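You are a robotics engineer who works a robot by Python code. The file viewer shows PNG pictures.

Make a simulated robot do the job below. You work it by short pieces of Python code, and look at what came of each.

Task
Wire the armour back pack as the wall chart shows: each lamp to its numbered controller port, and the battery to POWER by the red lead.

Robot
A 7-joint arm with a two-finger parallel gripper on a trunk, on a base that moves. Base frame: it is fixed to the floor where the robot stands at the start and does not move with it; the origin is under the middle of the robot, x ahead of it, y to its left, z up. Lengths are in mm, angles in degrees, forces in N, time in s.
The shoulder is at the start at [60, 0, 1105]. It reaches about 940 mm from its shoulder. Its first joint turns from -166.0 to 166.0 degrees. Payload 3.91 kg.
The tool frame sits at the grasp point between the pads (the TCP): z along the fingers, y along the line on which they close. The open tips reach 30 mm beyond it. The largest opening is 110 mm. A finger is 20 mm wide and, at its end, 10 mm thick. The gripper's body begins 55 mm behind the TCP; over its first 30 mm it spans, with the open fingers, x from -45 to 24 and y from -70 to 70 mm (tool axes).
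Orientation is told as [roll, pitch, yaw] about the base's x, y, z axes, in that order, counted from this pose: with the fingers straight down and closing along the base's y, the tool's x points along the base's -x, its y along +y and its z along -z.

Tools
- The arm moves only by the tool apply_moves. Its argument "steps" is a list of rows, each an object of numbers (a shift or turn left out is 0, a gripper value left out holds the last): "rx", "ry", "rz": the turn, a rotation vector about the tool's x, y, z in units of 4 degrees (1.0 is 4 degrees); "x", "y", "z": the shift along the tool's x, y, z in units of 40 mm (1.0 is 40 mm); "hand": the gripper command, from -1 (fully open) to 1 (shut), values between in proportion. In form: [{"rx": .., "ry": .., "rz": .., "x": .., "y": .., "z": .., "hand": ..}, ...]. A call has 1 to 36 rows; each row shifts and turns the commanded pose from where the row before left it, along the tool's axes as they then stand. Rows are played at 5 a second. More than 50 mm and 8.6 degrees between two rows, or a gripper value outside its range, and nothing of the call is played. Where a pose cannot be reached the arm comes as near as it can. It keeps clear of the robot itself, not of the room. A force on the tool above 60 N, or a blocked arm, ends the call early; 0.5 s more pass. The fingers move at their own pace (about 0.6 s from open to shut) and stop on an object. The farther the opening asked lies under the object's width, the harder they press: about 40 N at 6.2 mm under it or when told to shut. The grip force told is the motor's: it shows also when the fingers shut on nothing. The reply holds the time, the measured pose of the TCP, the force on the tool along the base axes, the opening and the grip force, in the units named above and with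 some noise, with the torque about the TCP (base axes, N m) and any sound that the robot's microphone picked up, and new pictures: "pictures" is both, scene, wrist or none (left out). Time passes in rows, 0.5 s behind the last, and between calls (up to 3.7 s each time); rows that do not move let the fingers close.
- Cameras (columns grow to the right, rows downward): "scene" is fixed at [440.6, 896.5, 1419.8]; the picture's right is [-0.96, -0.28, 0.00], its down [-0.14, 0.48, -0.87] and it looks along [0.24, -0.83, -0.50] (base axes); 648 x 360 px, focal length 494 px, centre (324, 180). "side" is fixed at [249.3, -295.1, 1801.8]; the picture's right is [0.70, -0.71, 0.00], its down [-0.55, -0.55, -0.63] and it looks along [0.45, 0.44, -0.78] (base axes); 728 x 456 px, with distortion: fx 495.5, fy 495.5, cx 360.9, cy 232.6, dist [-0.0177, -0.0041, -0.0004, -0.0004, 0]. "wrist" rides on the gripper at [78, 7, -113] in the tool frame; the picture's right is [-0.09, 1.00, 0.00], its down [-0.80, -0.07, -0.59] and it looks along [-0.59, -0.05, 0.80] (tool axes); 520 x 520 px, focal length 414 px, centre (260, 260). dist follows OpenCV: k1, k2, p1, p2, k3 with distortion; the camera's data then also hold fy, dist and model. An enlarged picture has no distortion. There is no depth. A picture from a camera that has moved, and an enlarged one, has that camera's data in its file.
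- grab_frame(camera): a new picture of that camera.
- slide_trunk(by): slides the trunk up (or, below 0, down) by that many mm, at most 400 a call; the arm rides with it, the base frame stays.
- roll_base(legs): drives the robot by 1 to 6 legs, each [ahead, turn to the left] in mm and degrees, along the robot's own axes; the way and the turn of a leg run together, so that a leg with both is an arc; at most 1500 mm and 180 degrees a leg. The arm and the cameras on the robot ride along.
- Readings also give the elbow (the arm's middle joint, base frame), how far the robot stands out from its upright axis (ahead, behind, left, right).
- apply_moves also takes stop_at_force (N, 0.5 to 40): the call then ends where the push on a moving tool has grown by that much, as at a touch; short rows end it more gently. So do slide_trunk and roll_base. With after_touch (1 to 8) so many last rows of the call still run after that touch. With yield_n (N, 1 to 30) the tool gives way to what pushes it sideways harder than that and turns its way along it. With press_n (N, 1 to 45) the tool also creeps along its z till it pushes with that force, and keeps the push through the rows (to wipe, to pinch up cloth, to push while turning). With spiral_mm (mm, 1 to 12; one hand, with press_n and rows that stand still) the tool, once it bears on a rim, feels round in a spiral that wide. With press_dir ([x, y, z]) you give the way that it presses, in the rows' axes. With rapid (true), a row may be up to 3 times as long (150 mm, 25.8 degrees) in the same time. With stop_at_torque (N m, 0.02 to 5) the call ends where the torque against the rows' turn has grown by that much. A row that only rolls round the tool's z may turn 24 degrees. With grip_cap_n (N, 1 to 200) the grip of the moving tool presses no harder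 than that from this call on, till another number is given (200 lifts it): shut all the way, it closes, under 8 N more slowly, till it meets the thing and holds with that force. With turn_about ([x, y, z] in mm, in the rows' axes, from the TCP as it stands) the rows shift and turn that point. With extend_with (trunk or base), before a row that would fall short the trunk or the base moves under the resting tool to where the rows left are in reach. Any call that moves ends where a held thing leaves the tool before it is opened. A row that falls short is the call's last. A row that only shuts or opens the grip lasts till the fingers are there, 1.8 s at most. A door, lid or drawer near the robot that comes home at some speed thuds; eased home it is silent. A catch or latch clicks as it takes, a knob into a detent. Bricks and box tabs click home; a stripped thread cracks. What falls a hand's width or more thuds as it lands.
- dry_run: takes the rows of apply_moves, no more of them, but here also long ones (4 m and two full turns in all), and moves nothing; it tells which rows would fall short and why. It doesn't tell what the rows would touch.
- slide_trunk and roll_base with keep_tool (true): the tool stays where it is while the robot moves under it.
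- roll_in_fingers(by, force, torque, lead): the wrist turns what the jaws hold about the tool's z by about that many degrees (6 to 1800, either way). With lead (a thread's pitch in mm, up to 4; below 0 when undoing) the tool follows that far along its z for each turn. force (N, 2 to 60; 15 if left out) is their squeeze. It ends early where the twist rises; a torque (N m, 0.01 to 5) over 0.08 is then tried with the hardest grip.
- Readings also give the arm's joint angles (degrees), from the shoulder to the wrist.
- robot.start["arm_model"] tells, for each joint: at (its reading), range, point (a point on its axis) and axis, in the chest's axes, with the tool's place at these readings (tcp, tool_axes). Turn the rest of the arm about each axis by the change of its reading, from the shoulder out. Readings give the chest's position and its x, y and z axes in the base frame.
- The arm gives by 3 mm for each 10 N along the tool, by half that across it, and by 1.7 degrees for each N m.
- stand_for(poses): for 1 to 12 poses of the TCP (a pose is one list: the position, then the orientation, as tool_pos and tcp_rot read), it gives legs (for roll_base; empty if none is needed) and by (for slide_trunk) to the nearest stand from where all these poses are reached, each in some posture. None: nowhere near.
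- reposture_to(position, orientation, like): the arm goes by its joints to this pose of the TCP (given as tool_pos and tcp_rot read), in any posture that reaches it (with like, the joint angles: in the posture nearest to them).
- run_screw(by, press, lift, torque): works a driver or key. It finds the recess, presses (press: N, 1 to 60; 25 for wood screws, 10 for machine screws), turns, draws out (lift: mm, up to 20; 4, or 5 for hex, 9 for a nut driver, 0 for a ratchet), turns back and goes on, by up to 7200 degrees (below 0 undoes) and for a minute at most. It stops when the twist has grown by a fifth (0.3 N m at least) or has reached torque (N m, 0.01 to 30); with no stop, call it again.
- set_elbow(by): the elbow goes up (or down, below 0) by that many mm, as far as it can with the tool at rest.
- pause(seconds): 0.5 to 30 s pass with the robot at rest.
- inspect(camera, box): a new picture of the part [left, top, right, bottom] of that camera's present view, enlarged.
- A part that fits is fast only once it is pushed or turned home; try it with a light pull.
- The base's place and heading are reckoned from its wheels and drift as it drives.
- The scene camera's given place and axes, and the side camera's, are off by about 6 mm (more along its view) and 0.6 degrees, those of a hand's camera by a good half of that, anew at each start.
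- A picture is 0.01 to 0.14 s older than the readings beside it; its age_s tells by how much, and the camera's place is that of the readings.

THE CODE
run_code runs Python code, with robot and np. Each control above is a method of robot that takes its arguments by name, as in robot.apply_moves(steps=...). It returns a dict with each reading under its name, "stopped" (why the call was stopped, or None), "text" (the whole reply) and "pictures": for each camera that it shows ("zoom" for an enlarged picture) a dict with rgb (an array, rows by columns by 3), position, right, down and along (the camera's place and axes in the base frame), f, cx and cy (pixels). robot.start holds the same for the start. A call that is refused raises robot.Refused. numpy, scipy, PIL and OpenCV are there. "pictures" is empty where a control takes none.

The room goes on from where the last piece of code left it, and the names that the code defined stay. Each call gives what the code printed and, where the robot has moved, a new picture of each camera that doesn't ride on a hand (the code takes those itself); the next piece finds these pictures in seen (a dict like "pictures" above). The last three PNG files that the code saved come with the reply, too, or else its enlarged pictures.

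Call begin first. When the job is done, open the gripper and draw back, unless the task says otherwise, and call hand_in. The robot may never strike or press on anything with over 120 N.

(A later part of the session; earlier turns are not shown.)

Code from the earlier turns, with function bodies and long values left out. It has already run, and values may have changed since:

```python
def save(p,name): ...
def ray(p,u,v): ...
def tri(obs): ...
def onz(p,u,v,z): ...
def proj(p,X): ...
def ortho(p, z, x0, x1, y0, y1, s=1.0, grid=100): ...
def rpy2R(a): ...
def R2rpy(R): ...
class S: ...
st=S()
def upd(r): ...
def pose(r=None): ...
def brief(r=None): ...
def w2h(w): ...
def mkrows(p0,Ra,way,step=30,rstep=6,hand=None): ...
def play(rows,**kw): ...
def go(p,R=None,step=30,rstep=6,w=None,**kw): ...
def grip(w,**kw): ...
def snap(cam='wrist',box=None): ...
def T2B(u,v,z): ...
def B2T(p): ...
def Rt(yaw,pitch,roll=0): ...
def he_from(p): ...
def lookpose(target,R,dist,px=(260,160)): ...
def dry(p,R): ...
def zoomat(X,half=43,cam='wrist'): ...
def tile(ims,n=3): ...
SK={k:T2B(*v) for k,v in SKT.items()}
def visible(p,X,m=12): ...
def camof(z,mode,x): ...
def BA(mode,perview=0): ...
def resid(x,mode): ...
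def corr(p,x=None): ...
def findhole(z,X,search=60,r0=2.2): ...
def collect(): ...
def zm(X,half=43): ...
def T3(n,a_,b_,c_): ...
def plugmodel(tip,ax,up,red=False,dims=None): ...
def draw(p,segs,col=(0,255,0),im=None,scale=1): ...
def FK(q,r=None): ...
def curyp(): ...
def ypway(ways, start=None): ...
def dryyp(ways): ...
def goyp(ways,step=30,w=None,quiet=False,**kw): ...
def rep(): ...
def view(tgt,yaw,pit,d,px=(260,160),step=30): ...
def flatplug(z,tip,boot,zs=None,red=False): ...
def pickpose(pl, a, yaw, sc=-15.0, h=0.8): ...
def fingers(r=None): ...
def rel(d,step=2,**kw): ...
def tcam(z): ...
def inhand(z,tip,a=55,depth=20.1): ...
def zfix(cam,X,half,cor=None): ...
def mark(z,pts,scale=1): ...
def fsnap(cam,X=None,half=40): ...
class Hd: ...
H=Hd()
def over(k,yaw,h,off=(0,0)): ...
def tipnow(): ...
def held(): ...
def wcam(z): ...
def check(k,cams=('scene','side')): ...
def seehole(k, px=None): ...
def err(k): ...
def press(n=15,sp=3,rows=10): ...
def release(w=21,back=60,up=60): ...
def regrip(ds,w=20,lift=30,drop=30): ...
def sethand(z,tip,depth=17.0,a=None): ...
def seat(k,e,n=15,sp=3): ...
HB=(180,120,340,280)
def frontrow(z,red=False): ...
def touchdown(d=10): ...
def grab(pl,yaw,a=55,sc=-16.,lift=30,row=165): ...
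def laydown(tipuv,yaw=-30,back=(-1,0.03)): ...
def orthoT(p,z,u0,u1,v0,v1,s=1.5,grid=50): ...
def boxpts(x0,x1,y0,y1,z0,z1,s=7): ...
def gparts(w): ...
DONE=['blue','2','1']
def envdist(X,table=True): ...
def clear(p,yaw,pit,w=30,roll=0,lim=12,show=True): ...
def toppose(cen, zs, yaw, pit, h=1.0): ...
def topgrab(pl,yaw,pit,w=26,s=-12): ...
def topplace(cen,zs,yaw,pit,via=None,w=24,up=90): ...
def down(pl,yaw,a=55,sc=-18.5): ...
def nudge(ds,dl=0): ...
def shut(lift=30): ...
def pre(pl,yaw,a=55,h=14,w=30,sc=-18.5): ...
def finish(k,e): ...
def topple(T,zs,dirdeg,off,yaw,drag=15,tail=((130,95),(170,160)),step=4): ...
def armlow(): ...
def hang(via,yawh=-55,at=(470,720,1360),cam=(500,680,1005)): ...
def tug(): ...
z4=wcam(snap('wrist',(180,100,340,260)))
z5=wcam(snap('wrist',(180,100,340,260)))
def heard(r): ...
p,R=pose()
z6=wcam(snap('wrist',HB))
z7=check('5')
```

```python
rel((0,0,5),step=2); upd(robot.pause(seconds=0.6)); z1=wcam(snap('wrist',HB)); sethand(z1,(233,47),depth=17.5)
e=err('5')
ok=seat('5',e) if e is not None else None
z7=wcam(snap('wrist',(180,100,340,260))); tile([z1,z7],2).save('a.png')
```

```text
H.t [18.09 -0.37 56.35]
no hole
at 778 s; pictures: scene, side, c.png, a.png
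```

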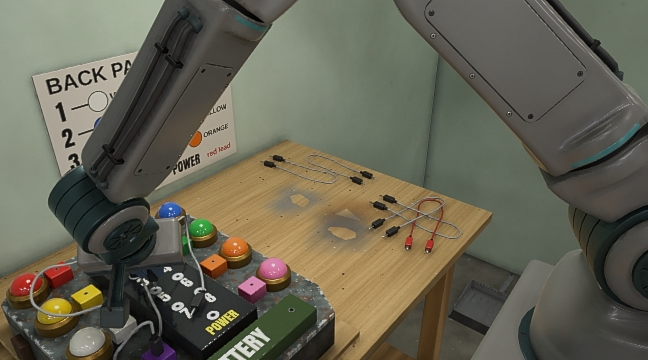

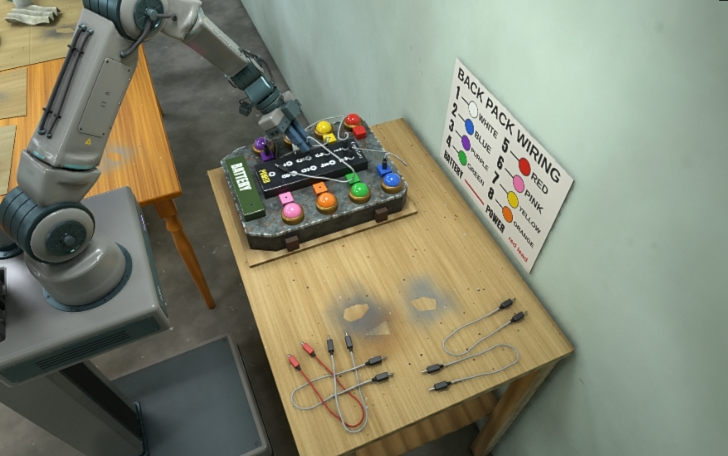

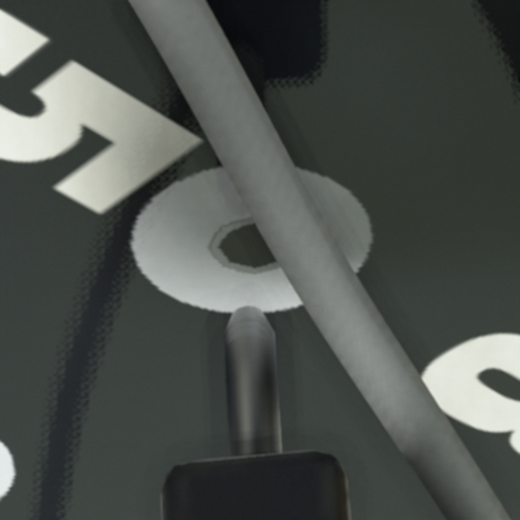

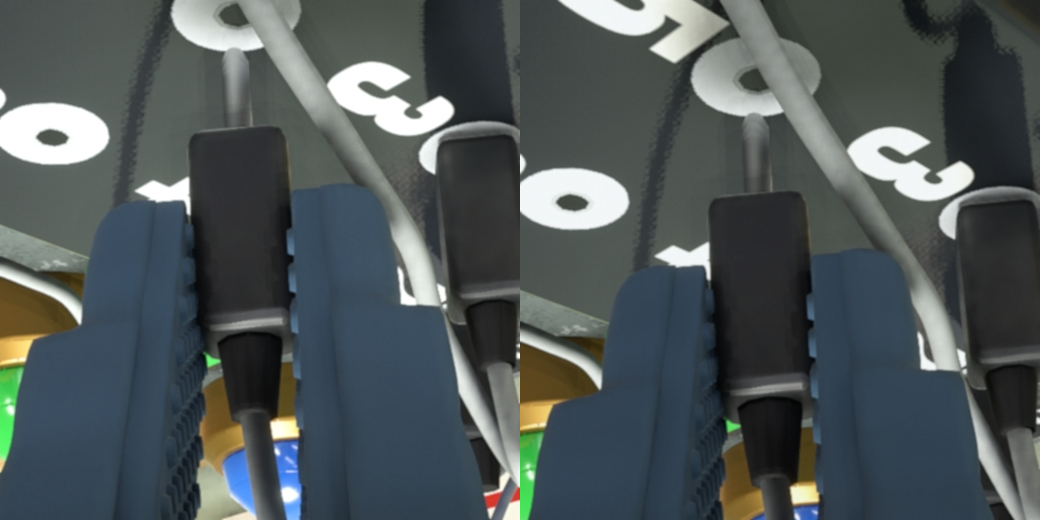

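```python
print(tipnow()-B2T(SK['5']))
r=press(18,3); upd(robot.pause(seconds=0.5)); print(tipnow()-B2T(SK['5']),st.last['mean force'])
z7=wcam(snap('wrist',(180,100,340,260))); save(z7,'a.png')
```

```text
[ 2.98 -4.38 -0.03]
uvz [565.39 729.18 984.2 ] ypr [-41.4 -36.7  -0.4] F [-0.59, 1.52, 5.58] w 10.8 gf 40.1 q [-28.6, 42.3, 7.0, 104.2, -64.7, 45.5, 128.2] STOP:stopped in row 10: it sank and bears again, or is held from two sides; the commanded pose is now the measured one
    ['the tool went since the first touch: [-0.5, 0.6, -9.5]', 'heard: snap', 'stopped in row 10: it sank and bears again, or is held from two sides; the commanded pose is now the measured one']
[  2.02  -1.3  -17.97] [-2.39, 0.13, 2.78]
at 783 s; pictures: scene, side, a.png
```

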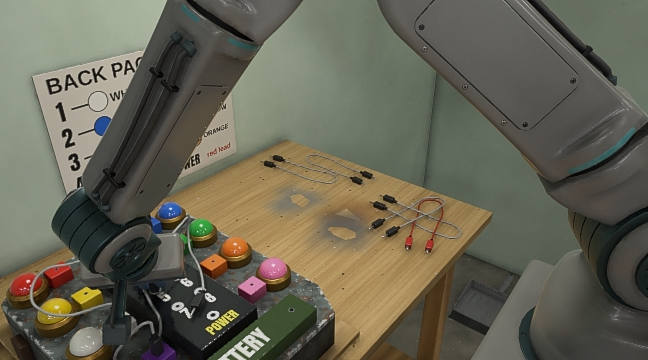

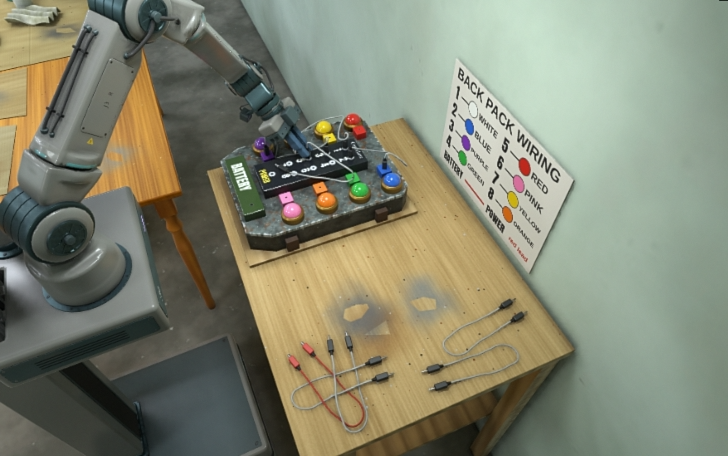

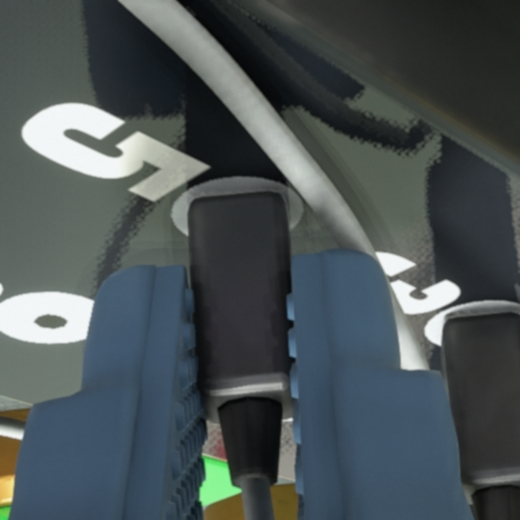

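```python
def finish(k,e,n=17):
    ok=seat(k,e,n)
    zf_=wcam(snap('wrist',(180,100,340,260))); save(zf_,'c.png')
    if ok and tipnow()[2]-B2T(SK[k])[2]<(-8.5 if H.red else -12.5):
        DONE.append(k); release(); return True
    return False
DONE.append('5'); release(); grip(40)
a=view((505,705,952),-50,0,250); za=zm(T2B(505,705,952),70); tile([a,za],2).save('a.png')
```

```text
uvz [ 539.6  750.7 1092.3] ypr [-41.4 -36.7  -0.4] F [-0.8, 0.5, -0.5] w 20.8 gf 0.1 q [-29.2, 30.4, 11.1, 104.1, -54.5, 54.9, 117.5]
at 789 s; pictures: scene, side, a.png
```

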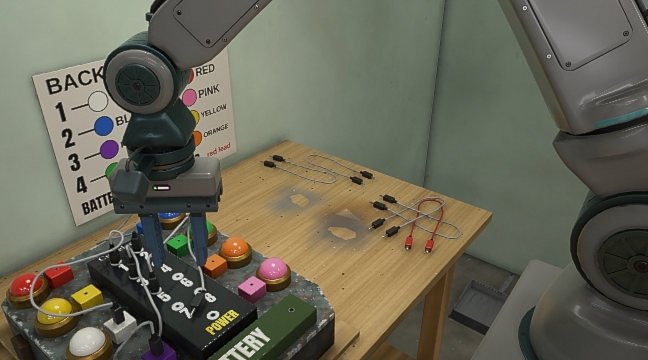

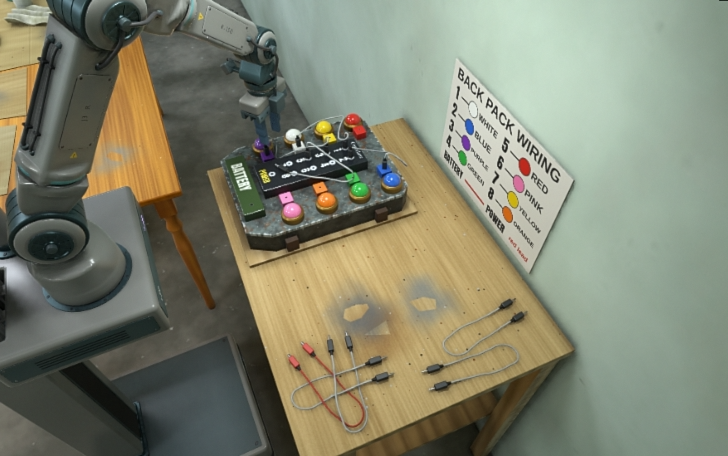

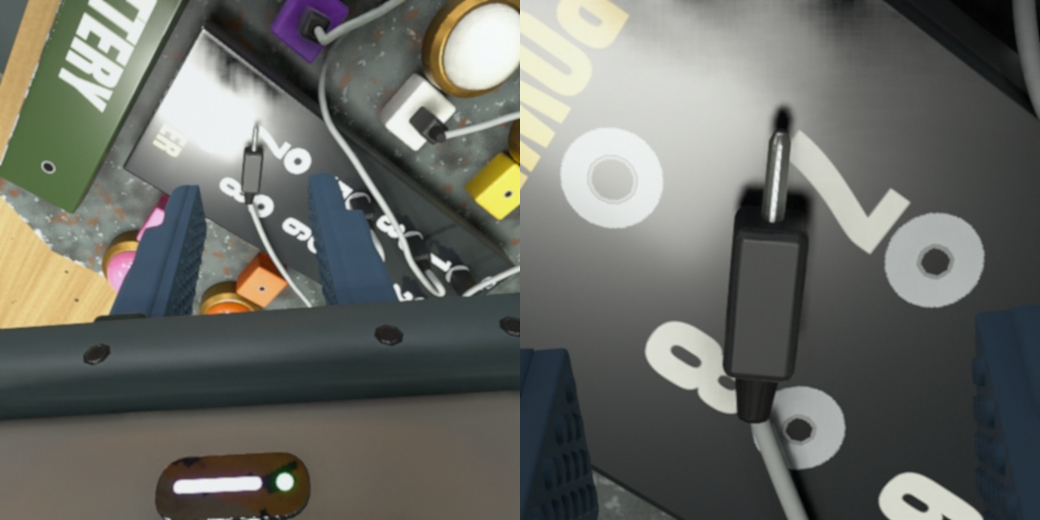

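```python
pl=flatplug(za,(781-520,131),(753-520,418),zs=946.2)
yaw=pl['phi']-180; z=pre(pl,yaw,w=26,sc=-19); z0=down(pl,yaw,sc=-19)
```

```text
front [500.24 709.94 952.2 ] phi 119.0 len 49.1
clear [(1.0, 'tip', 'ctrl')]
uvz [517.94 676.75 986.1 ] ypr [-60.6  54.9   0.6] F [-0.4, 0.4, -0.5] w 25.9 gf 0.0 q [28.9, 59.7, 42.2, 96.6, 15.5, 59.2, 55.1] 
touch [ 0.79 -1.02 -1.9 ]
at 798 s; pictures: scene, side, b.png, a.png
```

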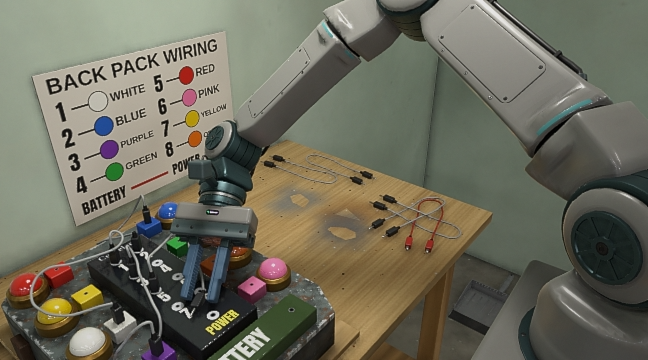

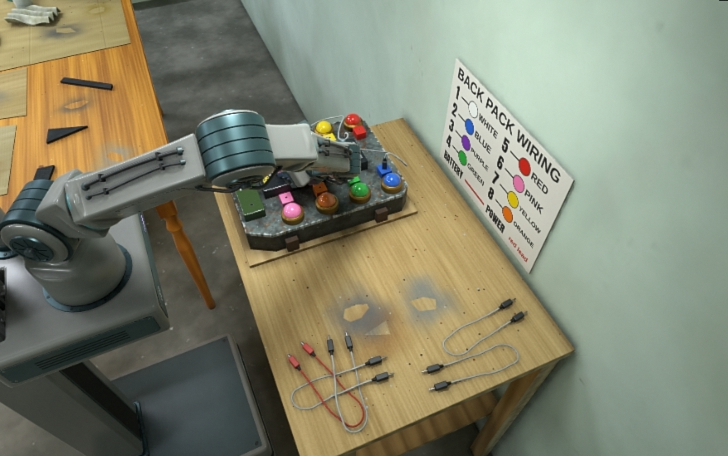

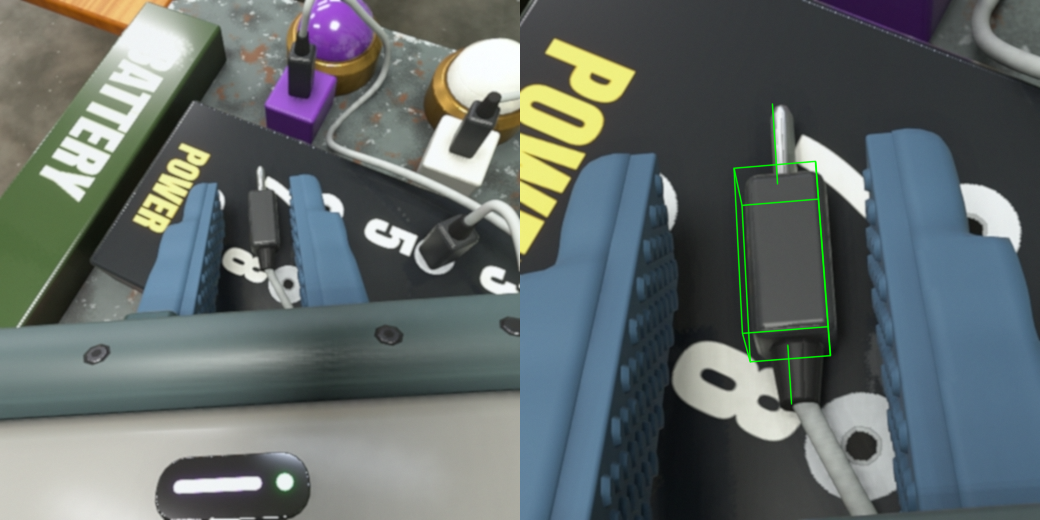

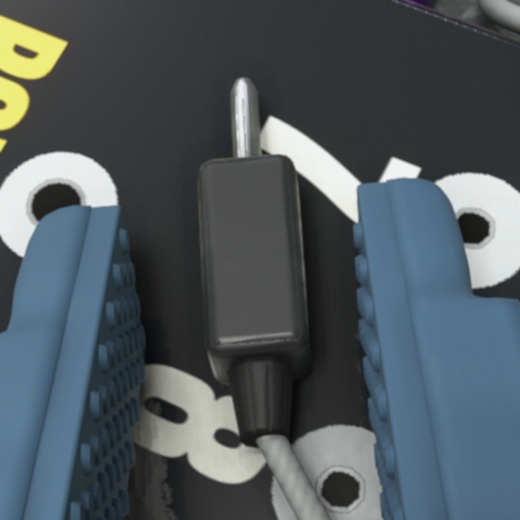

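```python
z1=shut(); sethand(z1,(234,77))
W=[((520,690,1090),-45,20),((560,740,1200),0,-35),((720,800,1170),10,-35),((825,800,1075),10,-35)]
print(dryyp(W))
r=goyp(W,step=12,stop_at_force=4); b1=fsnap('side',T2B(660,740,980),80)
if not r['stopped']:
    goyp([((820,785,1025),10,-35),(over('red',10,35),10,-35)],step=10,stop_at_force=4); clear(over('red',10,-14),10,-37,21)
    goyp([(over('red',10,5),10,-35)],step=8,stop_at_force=4)
    e=err('red'); z=check('red'); tile([b1,fsnap('side',T2B(660,740,980),80)],2).save('b.png')
```

```text
uvz [ 517.85  676.71 1000.4 ] ypr [-61.   55.3  -0.5] F [0.02, -0.1, -0.24] w 10.8 gf 39.9 q [28.8, 58.3, 42.2, 96.0, 16.3, 61.5, 55.7] 
H.t [15.73 -0.44 52.11]
every row is in reach
uvz [ 826.23  799.73 1073.8 ] ypr [  9.9 -34.9   0. ] F [-1.3, -0.3, -0.4] w 10.8 gf 39.8 q [-9.5, 65.6, 32.8, 43.6, -48.9, 45.7, 32.5] 
uvz [ 725.72  772.56 1026.5 ] ypr [ 10.  -34.9   0. ] F [-0.2, -0.9, 0.7] w 10.8 gf 40.0 q [-8.4, 49.8, 21.7, 82.2, -59.1, 25.2, 58.2] 
clear [(4.6, 'tip', 'lamp'), (7.9, 'tip', 'block')]
uvz [726.15 775.22 994.2 ] ypr [ 10.  -35.5  -0.4] F [-1.2, 0.2, -0.3] w 10.8 gf 40.8 q [-11.6, 52.0, 16.8, 82.4, -62.1, 21.1, 63.2] 
tip-hole [1.35 1.75 5.48] (reading [0.42 1.82 4.22] ) [ 51.93 262.6  237.42   2.3 ]
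tip-socket [0.42 1.82 4.22] F [-0.26, 0.11, -0.12]
at 832 s; pictures: scene, side, a.png, b.png
```

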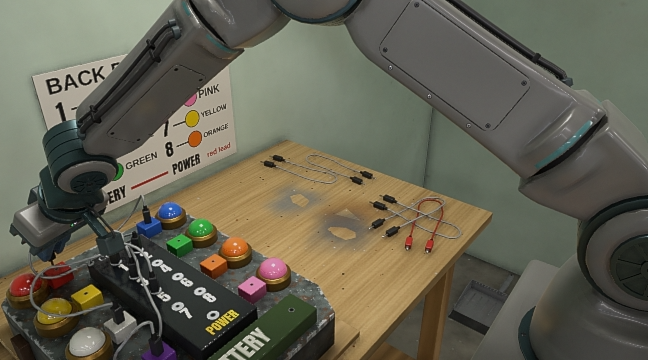

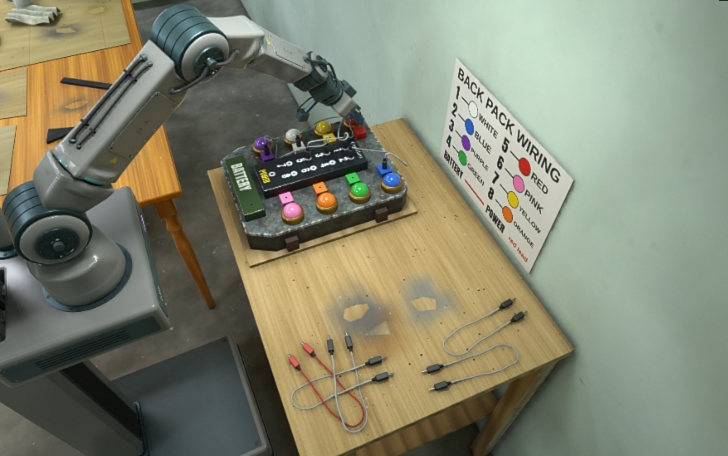

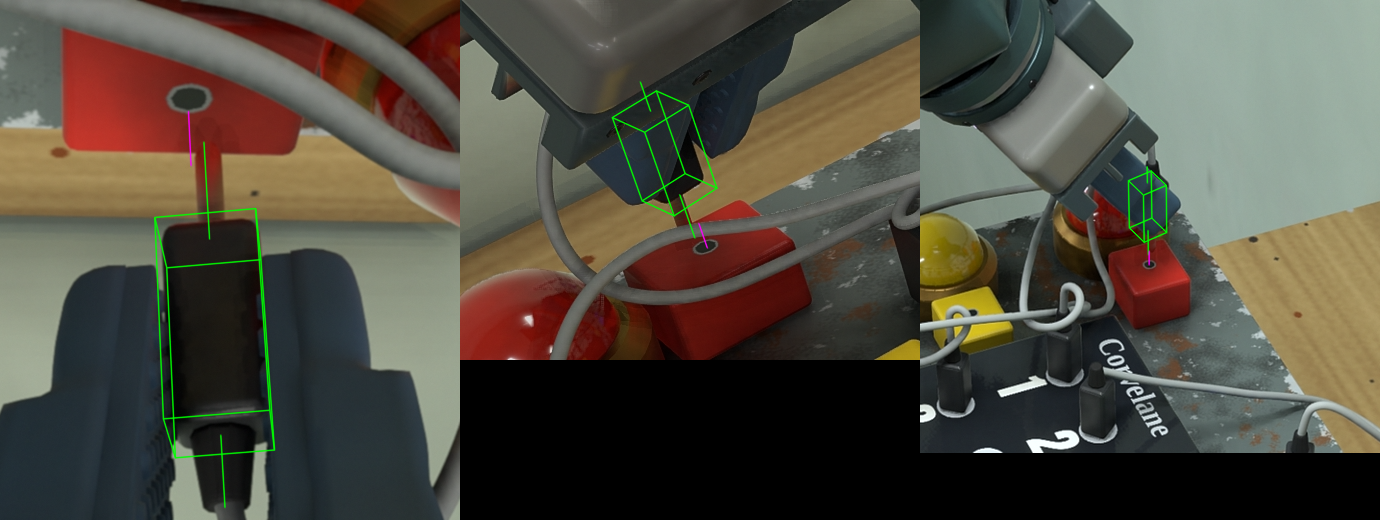

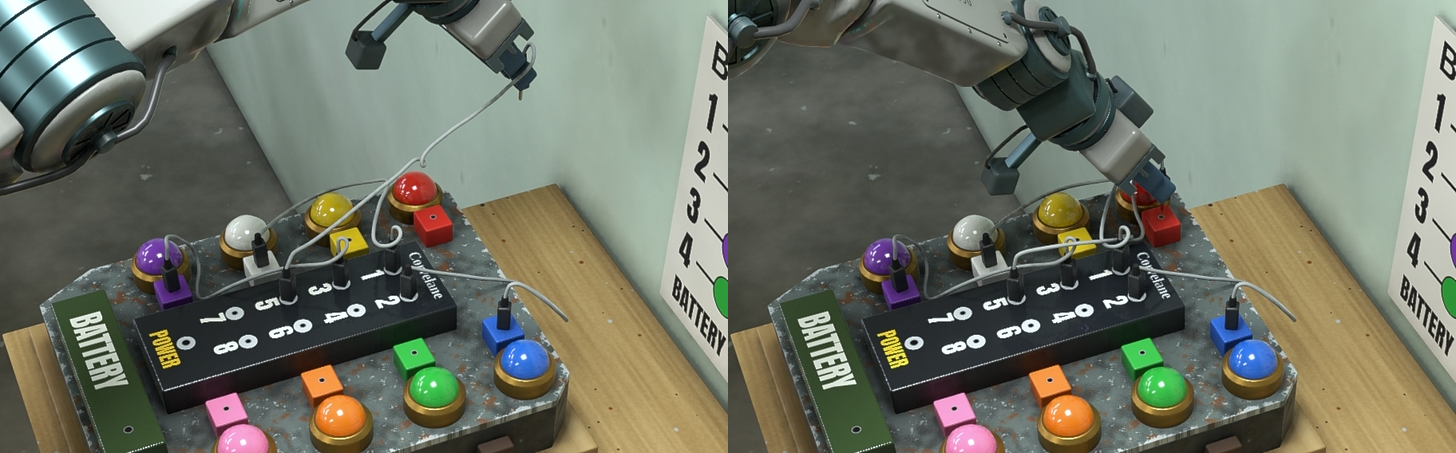

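```python
if finish('red',e):
    grip(80)
    a=view((670,750,945),0,10,330)
    goyp([((600,400,1100),0,0)],quiet=True)
    b=view((640,150,845),-20,10,330); zb=zm(T2B(640,130,845),70); tile([a,b,zb],3).save('a.png')
```

```text
tip-hole [-0.36 -0.75  3.12] (reading [-0.66 -1.87  2.52] ) [ 44.54 244.33 252.32   2.26]
uvz [724.59 772.42 974.5 ] ypr [ 10.1 -36.6  -0.3] F [-1.21, 0.16, 5.77] w 10.8 gf 40.6 q [-15.2, 52.7, 10.7, 84.0, -65.4, 16.1, 69.5] STOP:stopped in row 10: it sank and bears again, or is held from two sides; the commanded pose is now the measured one
    ['the tool went since the first touch: [-0.8, 0.1, -9.5]', 'heard: snap', 'stopped in row 10: it sank and bears again, or is held from two sides; the commanded pose is now the measured one']
depth [ -0.2   -0.88 -14.84] F [-2.78, -0.28, 2.74] SNAP
uvz [ 690.39  767.26 1081.6 ] ypr [ 10.3 -36.5  -0.3] F [0.3, 0.7, 0.5] w 20.7 gf 0.1 q [-9.5, 39.5, 19.5, 91.1, -56.1, 23.7, 58.8]
at 852 s; pictures: scene, side, c.png, a.png
```

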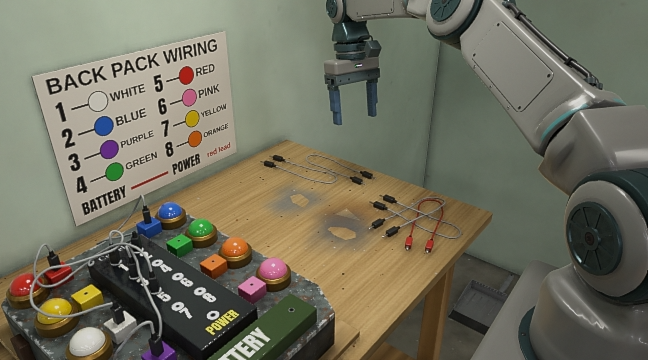

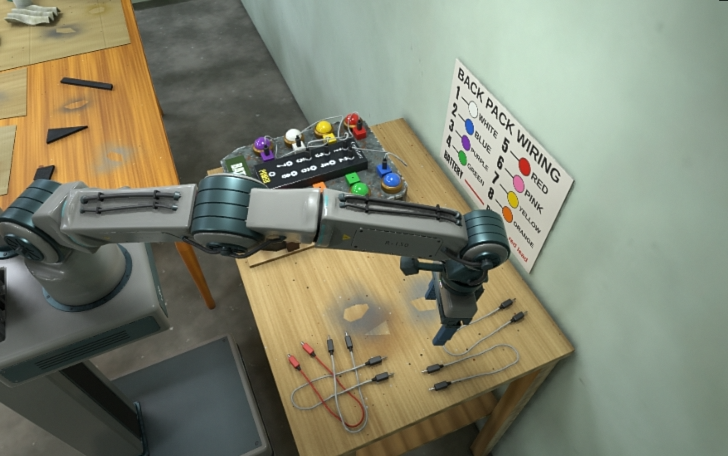

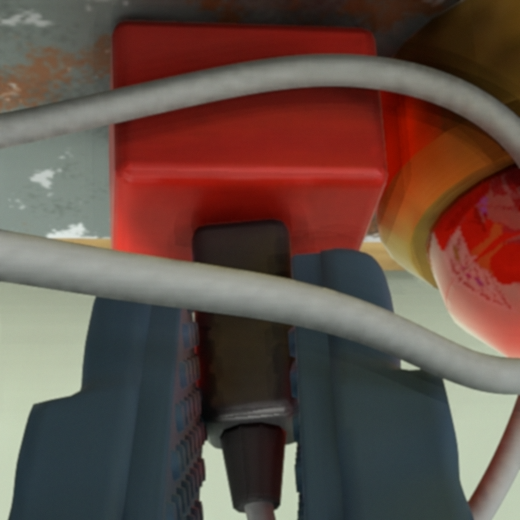

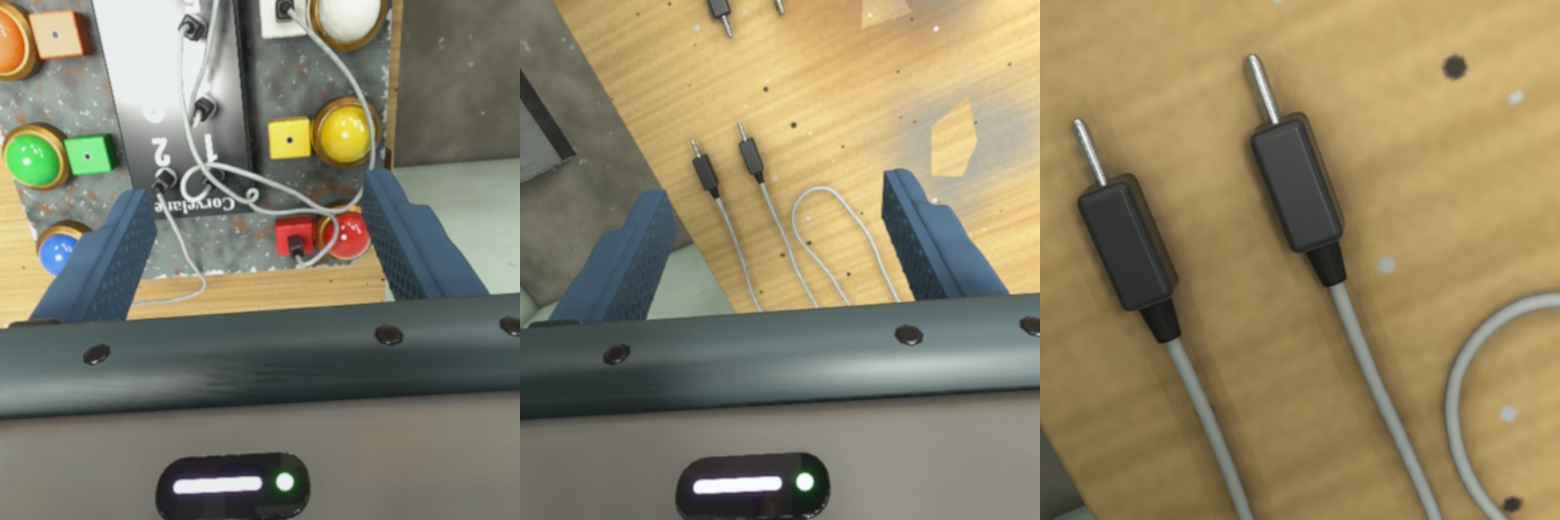

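```python
grip(60)
b=view((480,240,845),-90,15,330); zb=zm(T2B(478,280,845),70); tile([b,zb],2).save('a.png'); rep()
```

```text
uvz [ 486.9   238.28 1039.5 ] ypr [-90.   14.8  -0.2] F [-0.07, 0.0, -0.21] w 60.4 gf 0.1 q [55.1, 38.7, 22.7, 95.1, -2.4, 57.2, 56.6]
at 856 s; pictures: scene, side, a.png
```

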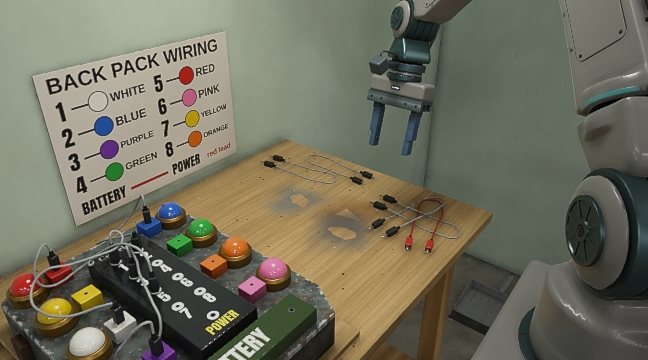

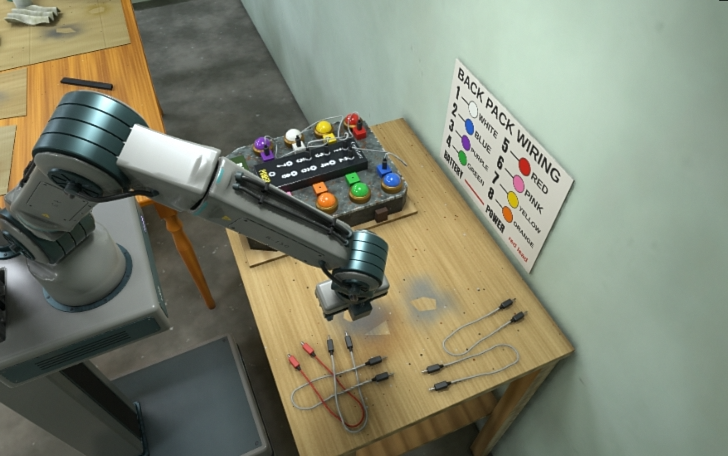

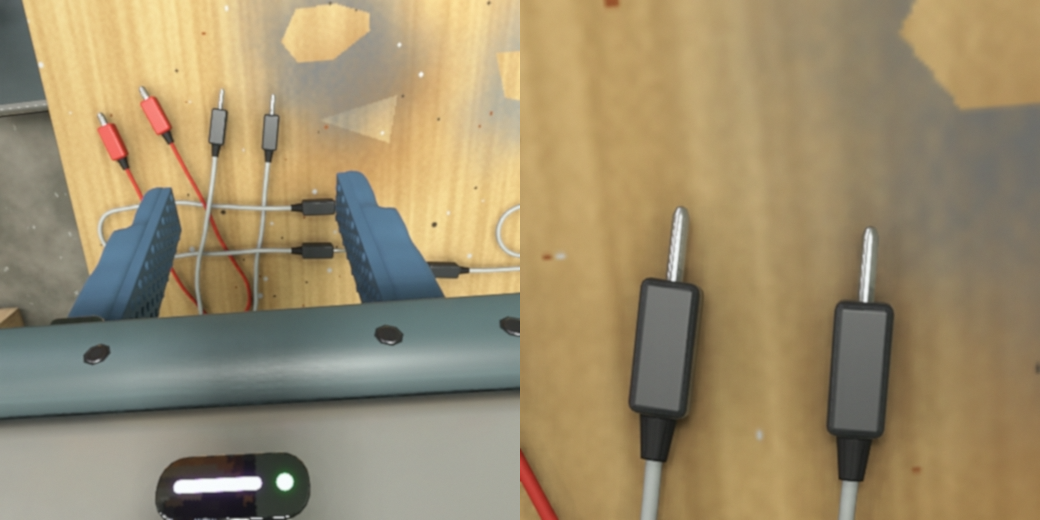

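```python
pl=flatplug(zb,(682-520,206),(653-520,461))
yaw=pl['phi']-180; g=pickpose(pl,55,yaw,-18.5); print(dryyp([(g+[0,0,70],yaw,55),(g,yaw,55)]))
z=pre(pl,yaw,w=26); armlow()
z1=grab(pl,yaw,sc=-18.5,row=162)
if z1 is not None:
    fr=frontrow(z1)
    goyp([((470,225,980),yaw,30),((500,215,1100),-70,0)],step=10,stop_at_force=4)
    s1=fsnap('scene',T2B(480,220,900),60)
    goyp([((530,250,1200),-55,-20),((540,290,1290),-55,-35)],step=10,stop_at_force=4); upd(robot.pause(seconds=1))
    tile([s1,fsnap('scene',T2B(480,220,900),60)],2).save('c.png')
```

```text
front [456.58 277.62 845.  ] phi 75.9 len 49.6
every row is in reach
clear []
uvz [448.29 242.55 880.7 ] ypr [-103.9   54.6    0.1] F [0.3, 0.2, 0.4] w 26.2 gf 0.1 q [71.4, 69.7, 28.2, 86.2, 16.1, 64.8, 41.0] 
arm clear 94 table elbow [ 198.84  179.99 1263.55]
touch [-0.06 -0.41  0.2 ]
front (np.int32(155), np.float64(252.95077632763275), np.int32(190))
uvz [447.08 240.75 895.7 ] ypr [-103.9   55.1    0.6] F [0.2, 0.31, -0.08] w 10.5 gf 39.6 q [71.9, 67.8, 28.4, 87.2, 17.3, 65.6, 41.2] 
(np.int32(153), np.float64(243.8885534591195), np.int32(231))
uvz [ 501.9   215.14 1100.2 ] ypr [-70.1   0.   -0.2] F [0.4, -0.3, -0.4] w 10.5 gf 39.6 q [49.4, 32.2, 19.6, 93.2, -12.4, 57.0, 45.2] 
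uvz [ 540.12  287.99 1290.2 ] ypr [-54.7 -34.5   0.3] F [-0.2, -0.2, -0.9] w 10.5 gf 39.7 q [37.2, 8.7, 20.2, 100.3, -32.2, 47.3, 54.8]
at 885 s; pictures: scene, side, b.png, a.png, c.png
```

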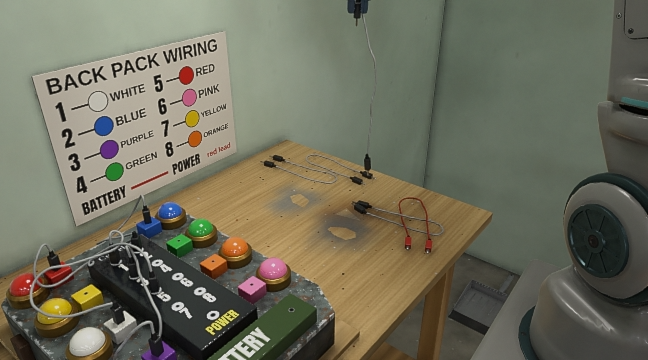

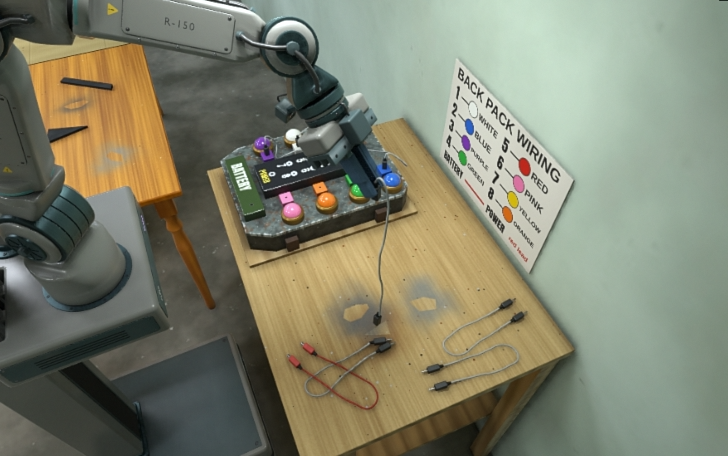

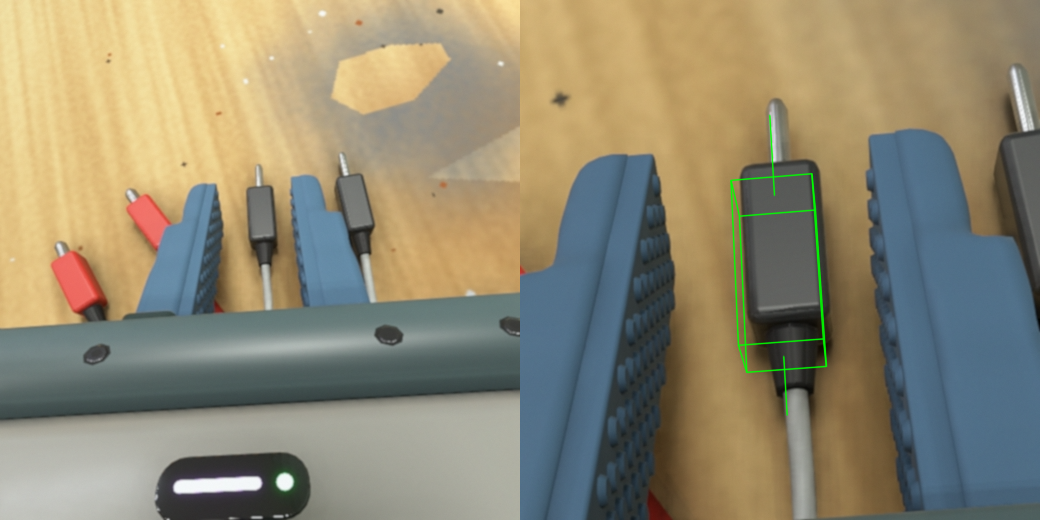

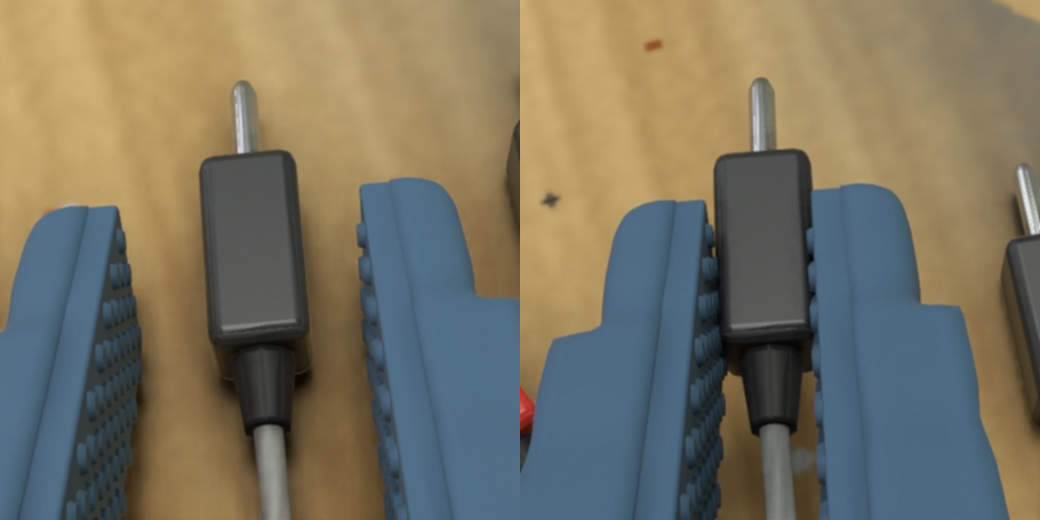

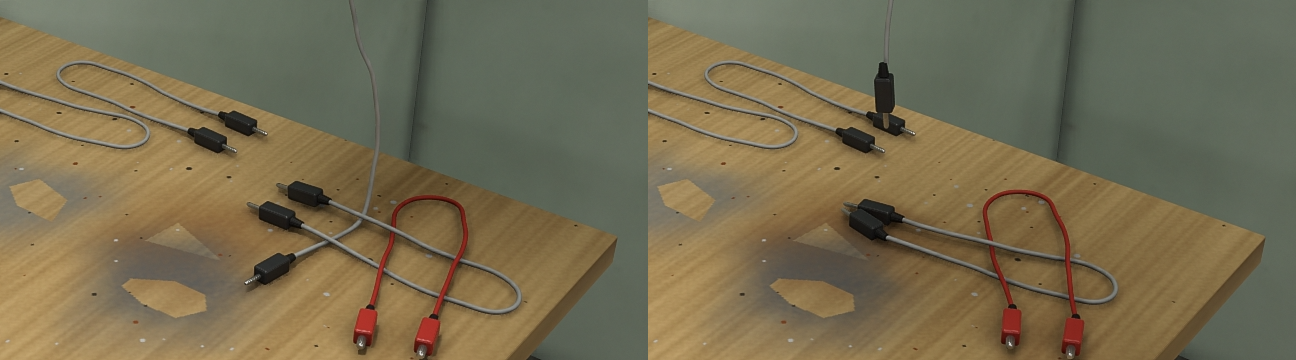

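```python
H.t,_,_=inhand(z1,(241,77),55,17.8); _,H.ax,H.up=inhand(z1,(241,77),58); H.a=58; print(H.t)
a,b=hang([((520,480,1330),-55,-35)])
```

```text
[15.34  0.4  52.94]
uvz [ 470.47  721.59 1355.7 ] ypr [-54.8 -35.3  -0.1] F [-1.4, -0.1, 0.7] w 10.5 gf 40.3 q [-0.8, 13.8, 48.4, 87.3, -44.3, 93.5, 106.2]
at 901 s; pictures: scene, side, b.png
```

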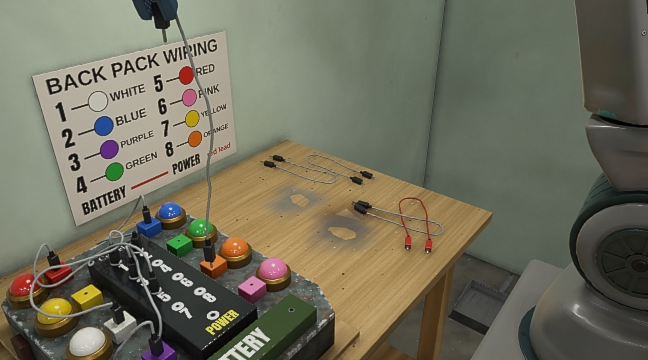

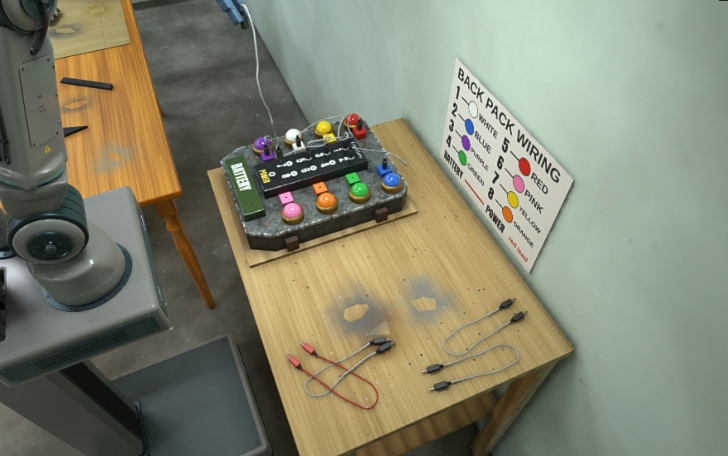

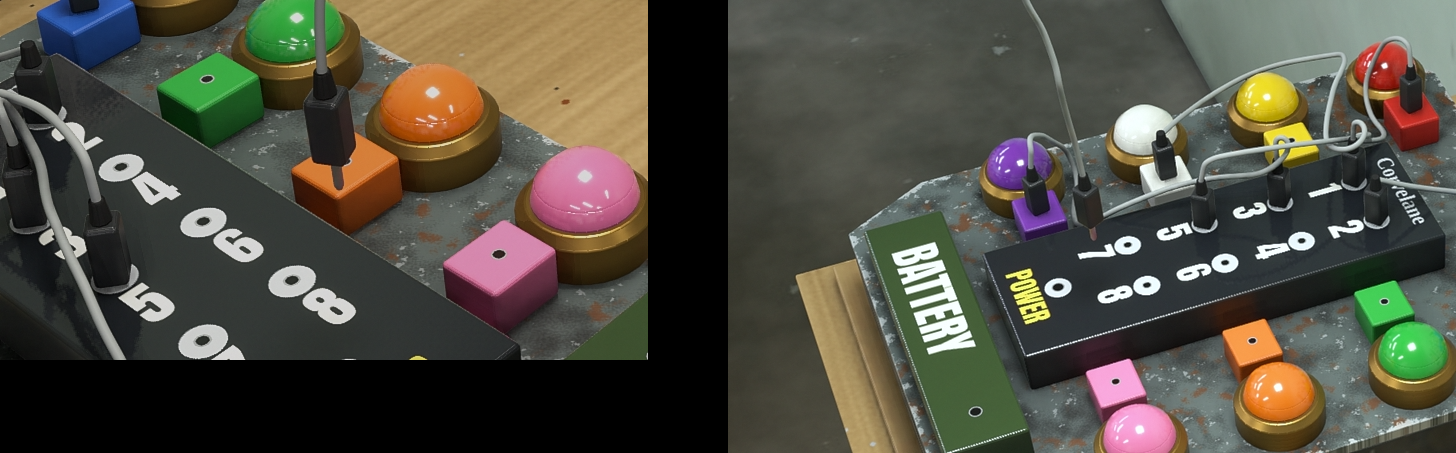

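```python
X,e=tri([(a,339,190),(b,1094-728,240)]); X=B2T(X); off=X-curyp()[0]; print(X,e,off)
topple((488,712),946.2,-65,off,-55,drag=18)
b1=fsnap('side',T2B(570,700,960),65)
pt=H.a-90
goyp([((590,580,1110),-45,pt),((640,680,1100),-25,pt),(over('yellow',-15,90),-15,pt),(over('yellow',-15,35),-15,pt)],step=10,stop_at_force=4)
clear(over('yellow',-15,-14),-15,pt-2,21)
goyp([(over('yellow',-15,5),-15,pt)],step=8,stop_at_force=4)
e=err('yellow'); z=check('yellow'); tile([b1,fsnap('side',T2B(570,700,960),65)],2).save('b.png')
```

```text
[498.47 675.43 998.45] [0.03, 0.03] [  27.99  -45.62 -357.25]
uvz [ 538.48  587.14 1142.2 ] ypr [-54.6 -34.9  -0.1] F [0.3, -0.1, 0.3] w 10.5 gf 39.3 q [9.7, 21.9, 36.9, 112.8, -58.5, 59.6, 116.2] 
uvz [ 644.63  781.34 1027.6 ] ypr [-15.3 -31.9   0.1] F [0.1, -0.1, -0.3] w 10.5 gf 40.0 q [-4.9, 48.7, 38.0, 91.8, -77.3, 49.5, 99.1] 
clear [(2.0, 'tip', 'lamp'), (8.7, 'tip', 'block'), (10.2, 'tip', 'ctrl')]
uvz [643.35 780.5  995.1 ] ypr [-15.3 -31.9   0.1] F [0.2, -0.2, 0.7] w 10.5 gf 40.0 q [-5.8, 51.6, 36.5, 92.4, -81.2, 48.0, 103.2] 
tip-hole [-0.03  1.15  4.04] (reading [-0.4  -0.07  4.09] ) [ 63.97 242.72 262.93   2.32]
tip-socket [-0.44  0.02  4.19] F [-0.38, -0.26, -0.16]
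at 936 s; pictures: scene, side, a.png, b.png
```

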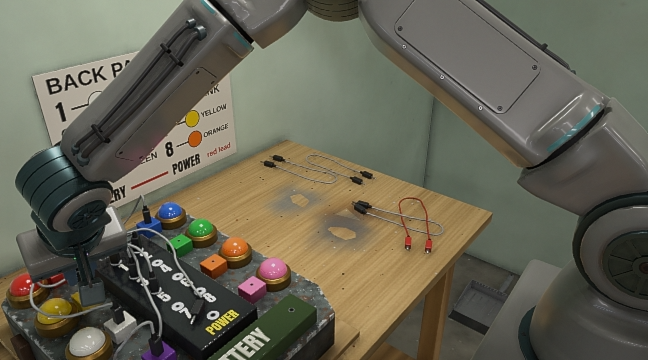

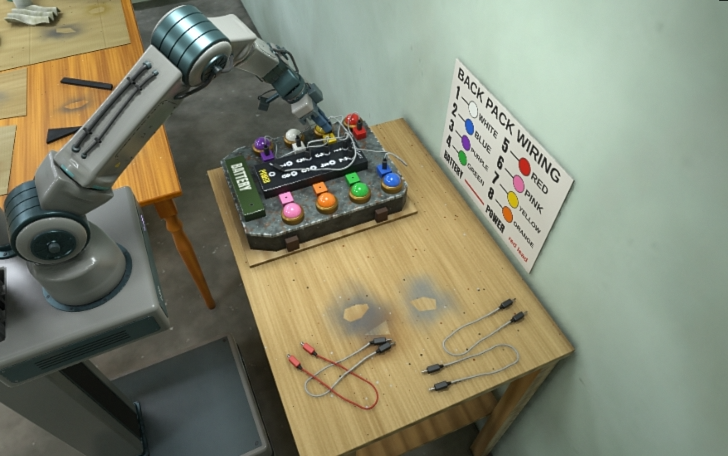

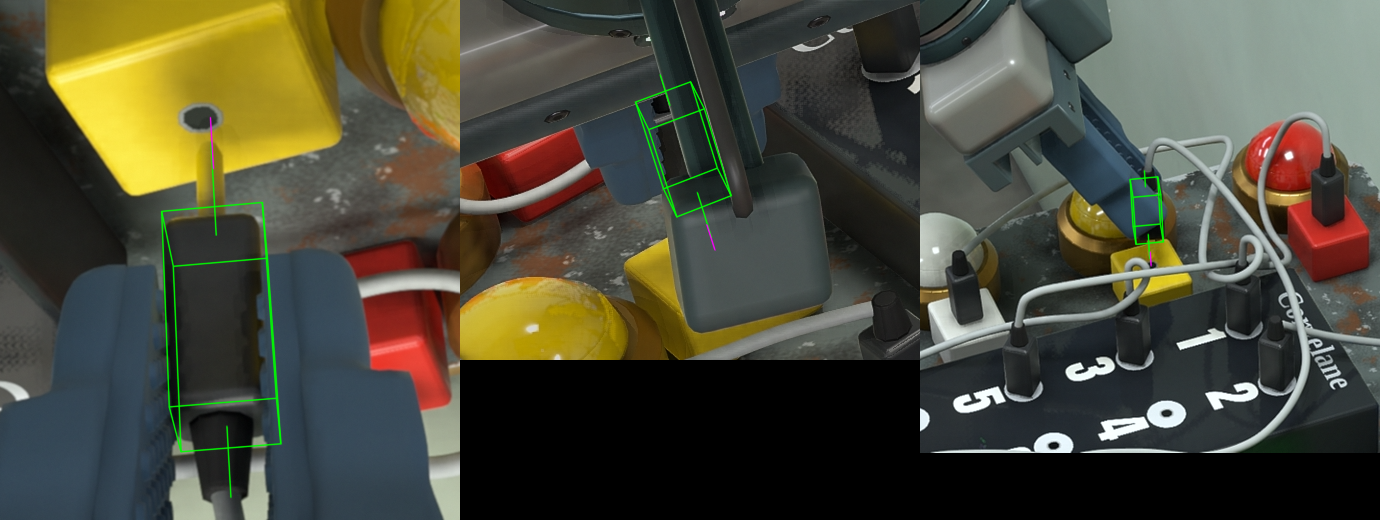

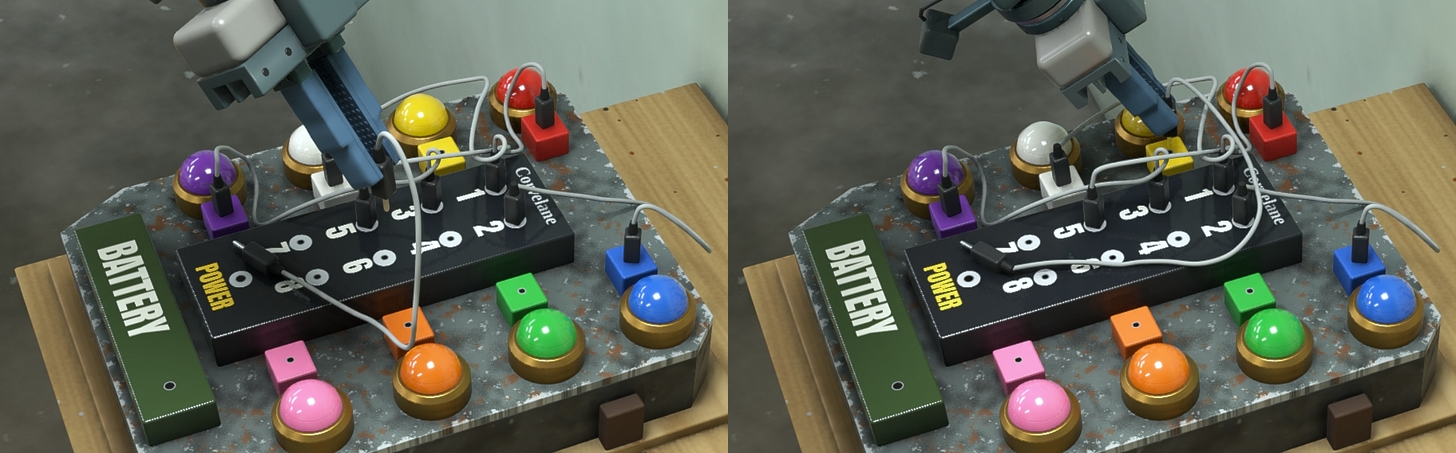

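```python
def release(w=18,back=60,up=60):
    grip(w); p,R=pose()
    play(mkrows(p,R,[(p-R[:,2]*25,None)],5)+mkrows(p-R[:,2]*25,R,[(p-R[:,2]*back,None),(p-R[:,2]*back+[0,0,up],None)],15))
    rep()
if finish('yellow',e):
    grip(40)
    a=view((500,710,952),-40,15,260); za=zm(T2B(500,712,952),70); tile([a,za],2).save('a.png')
```

```text
tip-hole [ 0.94 -0.94  2.58] (reading [ 0.08 -0.74  1.49] ) [ 58.99 255.2  239.59   2.27]
tip-hole [-0.79  0.49  3.26] (reading [-1.75 -0.73  2.59] ) [ 56.46 237.85 246.03   2.26]
uvz [641.69 781.11 976.9 ] ypr [-15.1 -33.3  -0.2] F [-1.17, 0.79, 6.12] w 10.5 gf 40.0 q [-7.5, 52.7, 34.0, 93.2, -84.7, 46.7, 107.3] STOP:stopped in row 10: it sank and bears again, or is held from two sides; the commanded pose is now the measured one
    ['the tool went since the first touch: [-0.7, 0.9, -9.7]', 'heard: snap', 'stopped in row 10: it sank and bears again, or is held from two sides; the commanded pose is now the measured one']
depth [ -0.74  -0.06 -13.93] F [-2.32, -0.73, 2.86] SNAP
uvz [ 611.16  789.67 1086.1 ] ypr [-15.  -33.3  -0.2] F [-0.4, 0.4, 0.4] w 17.5 gf 0.0 q [-4.6, 40.8, 40.8, 96.4, -73.2, 52.4, 98.7]
at 950 s; pictures: scene, side, c.png, a.png
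```

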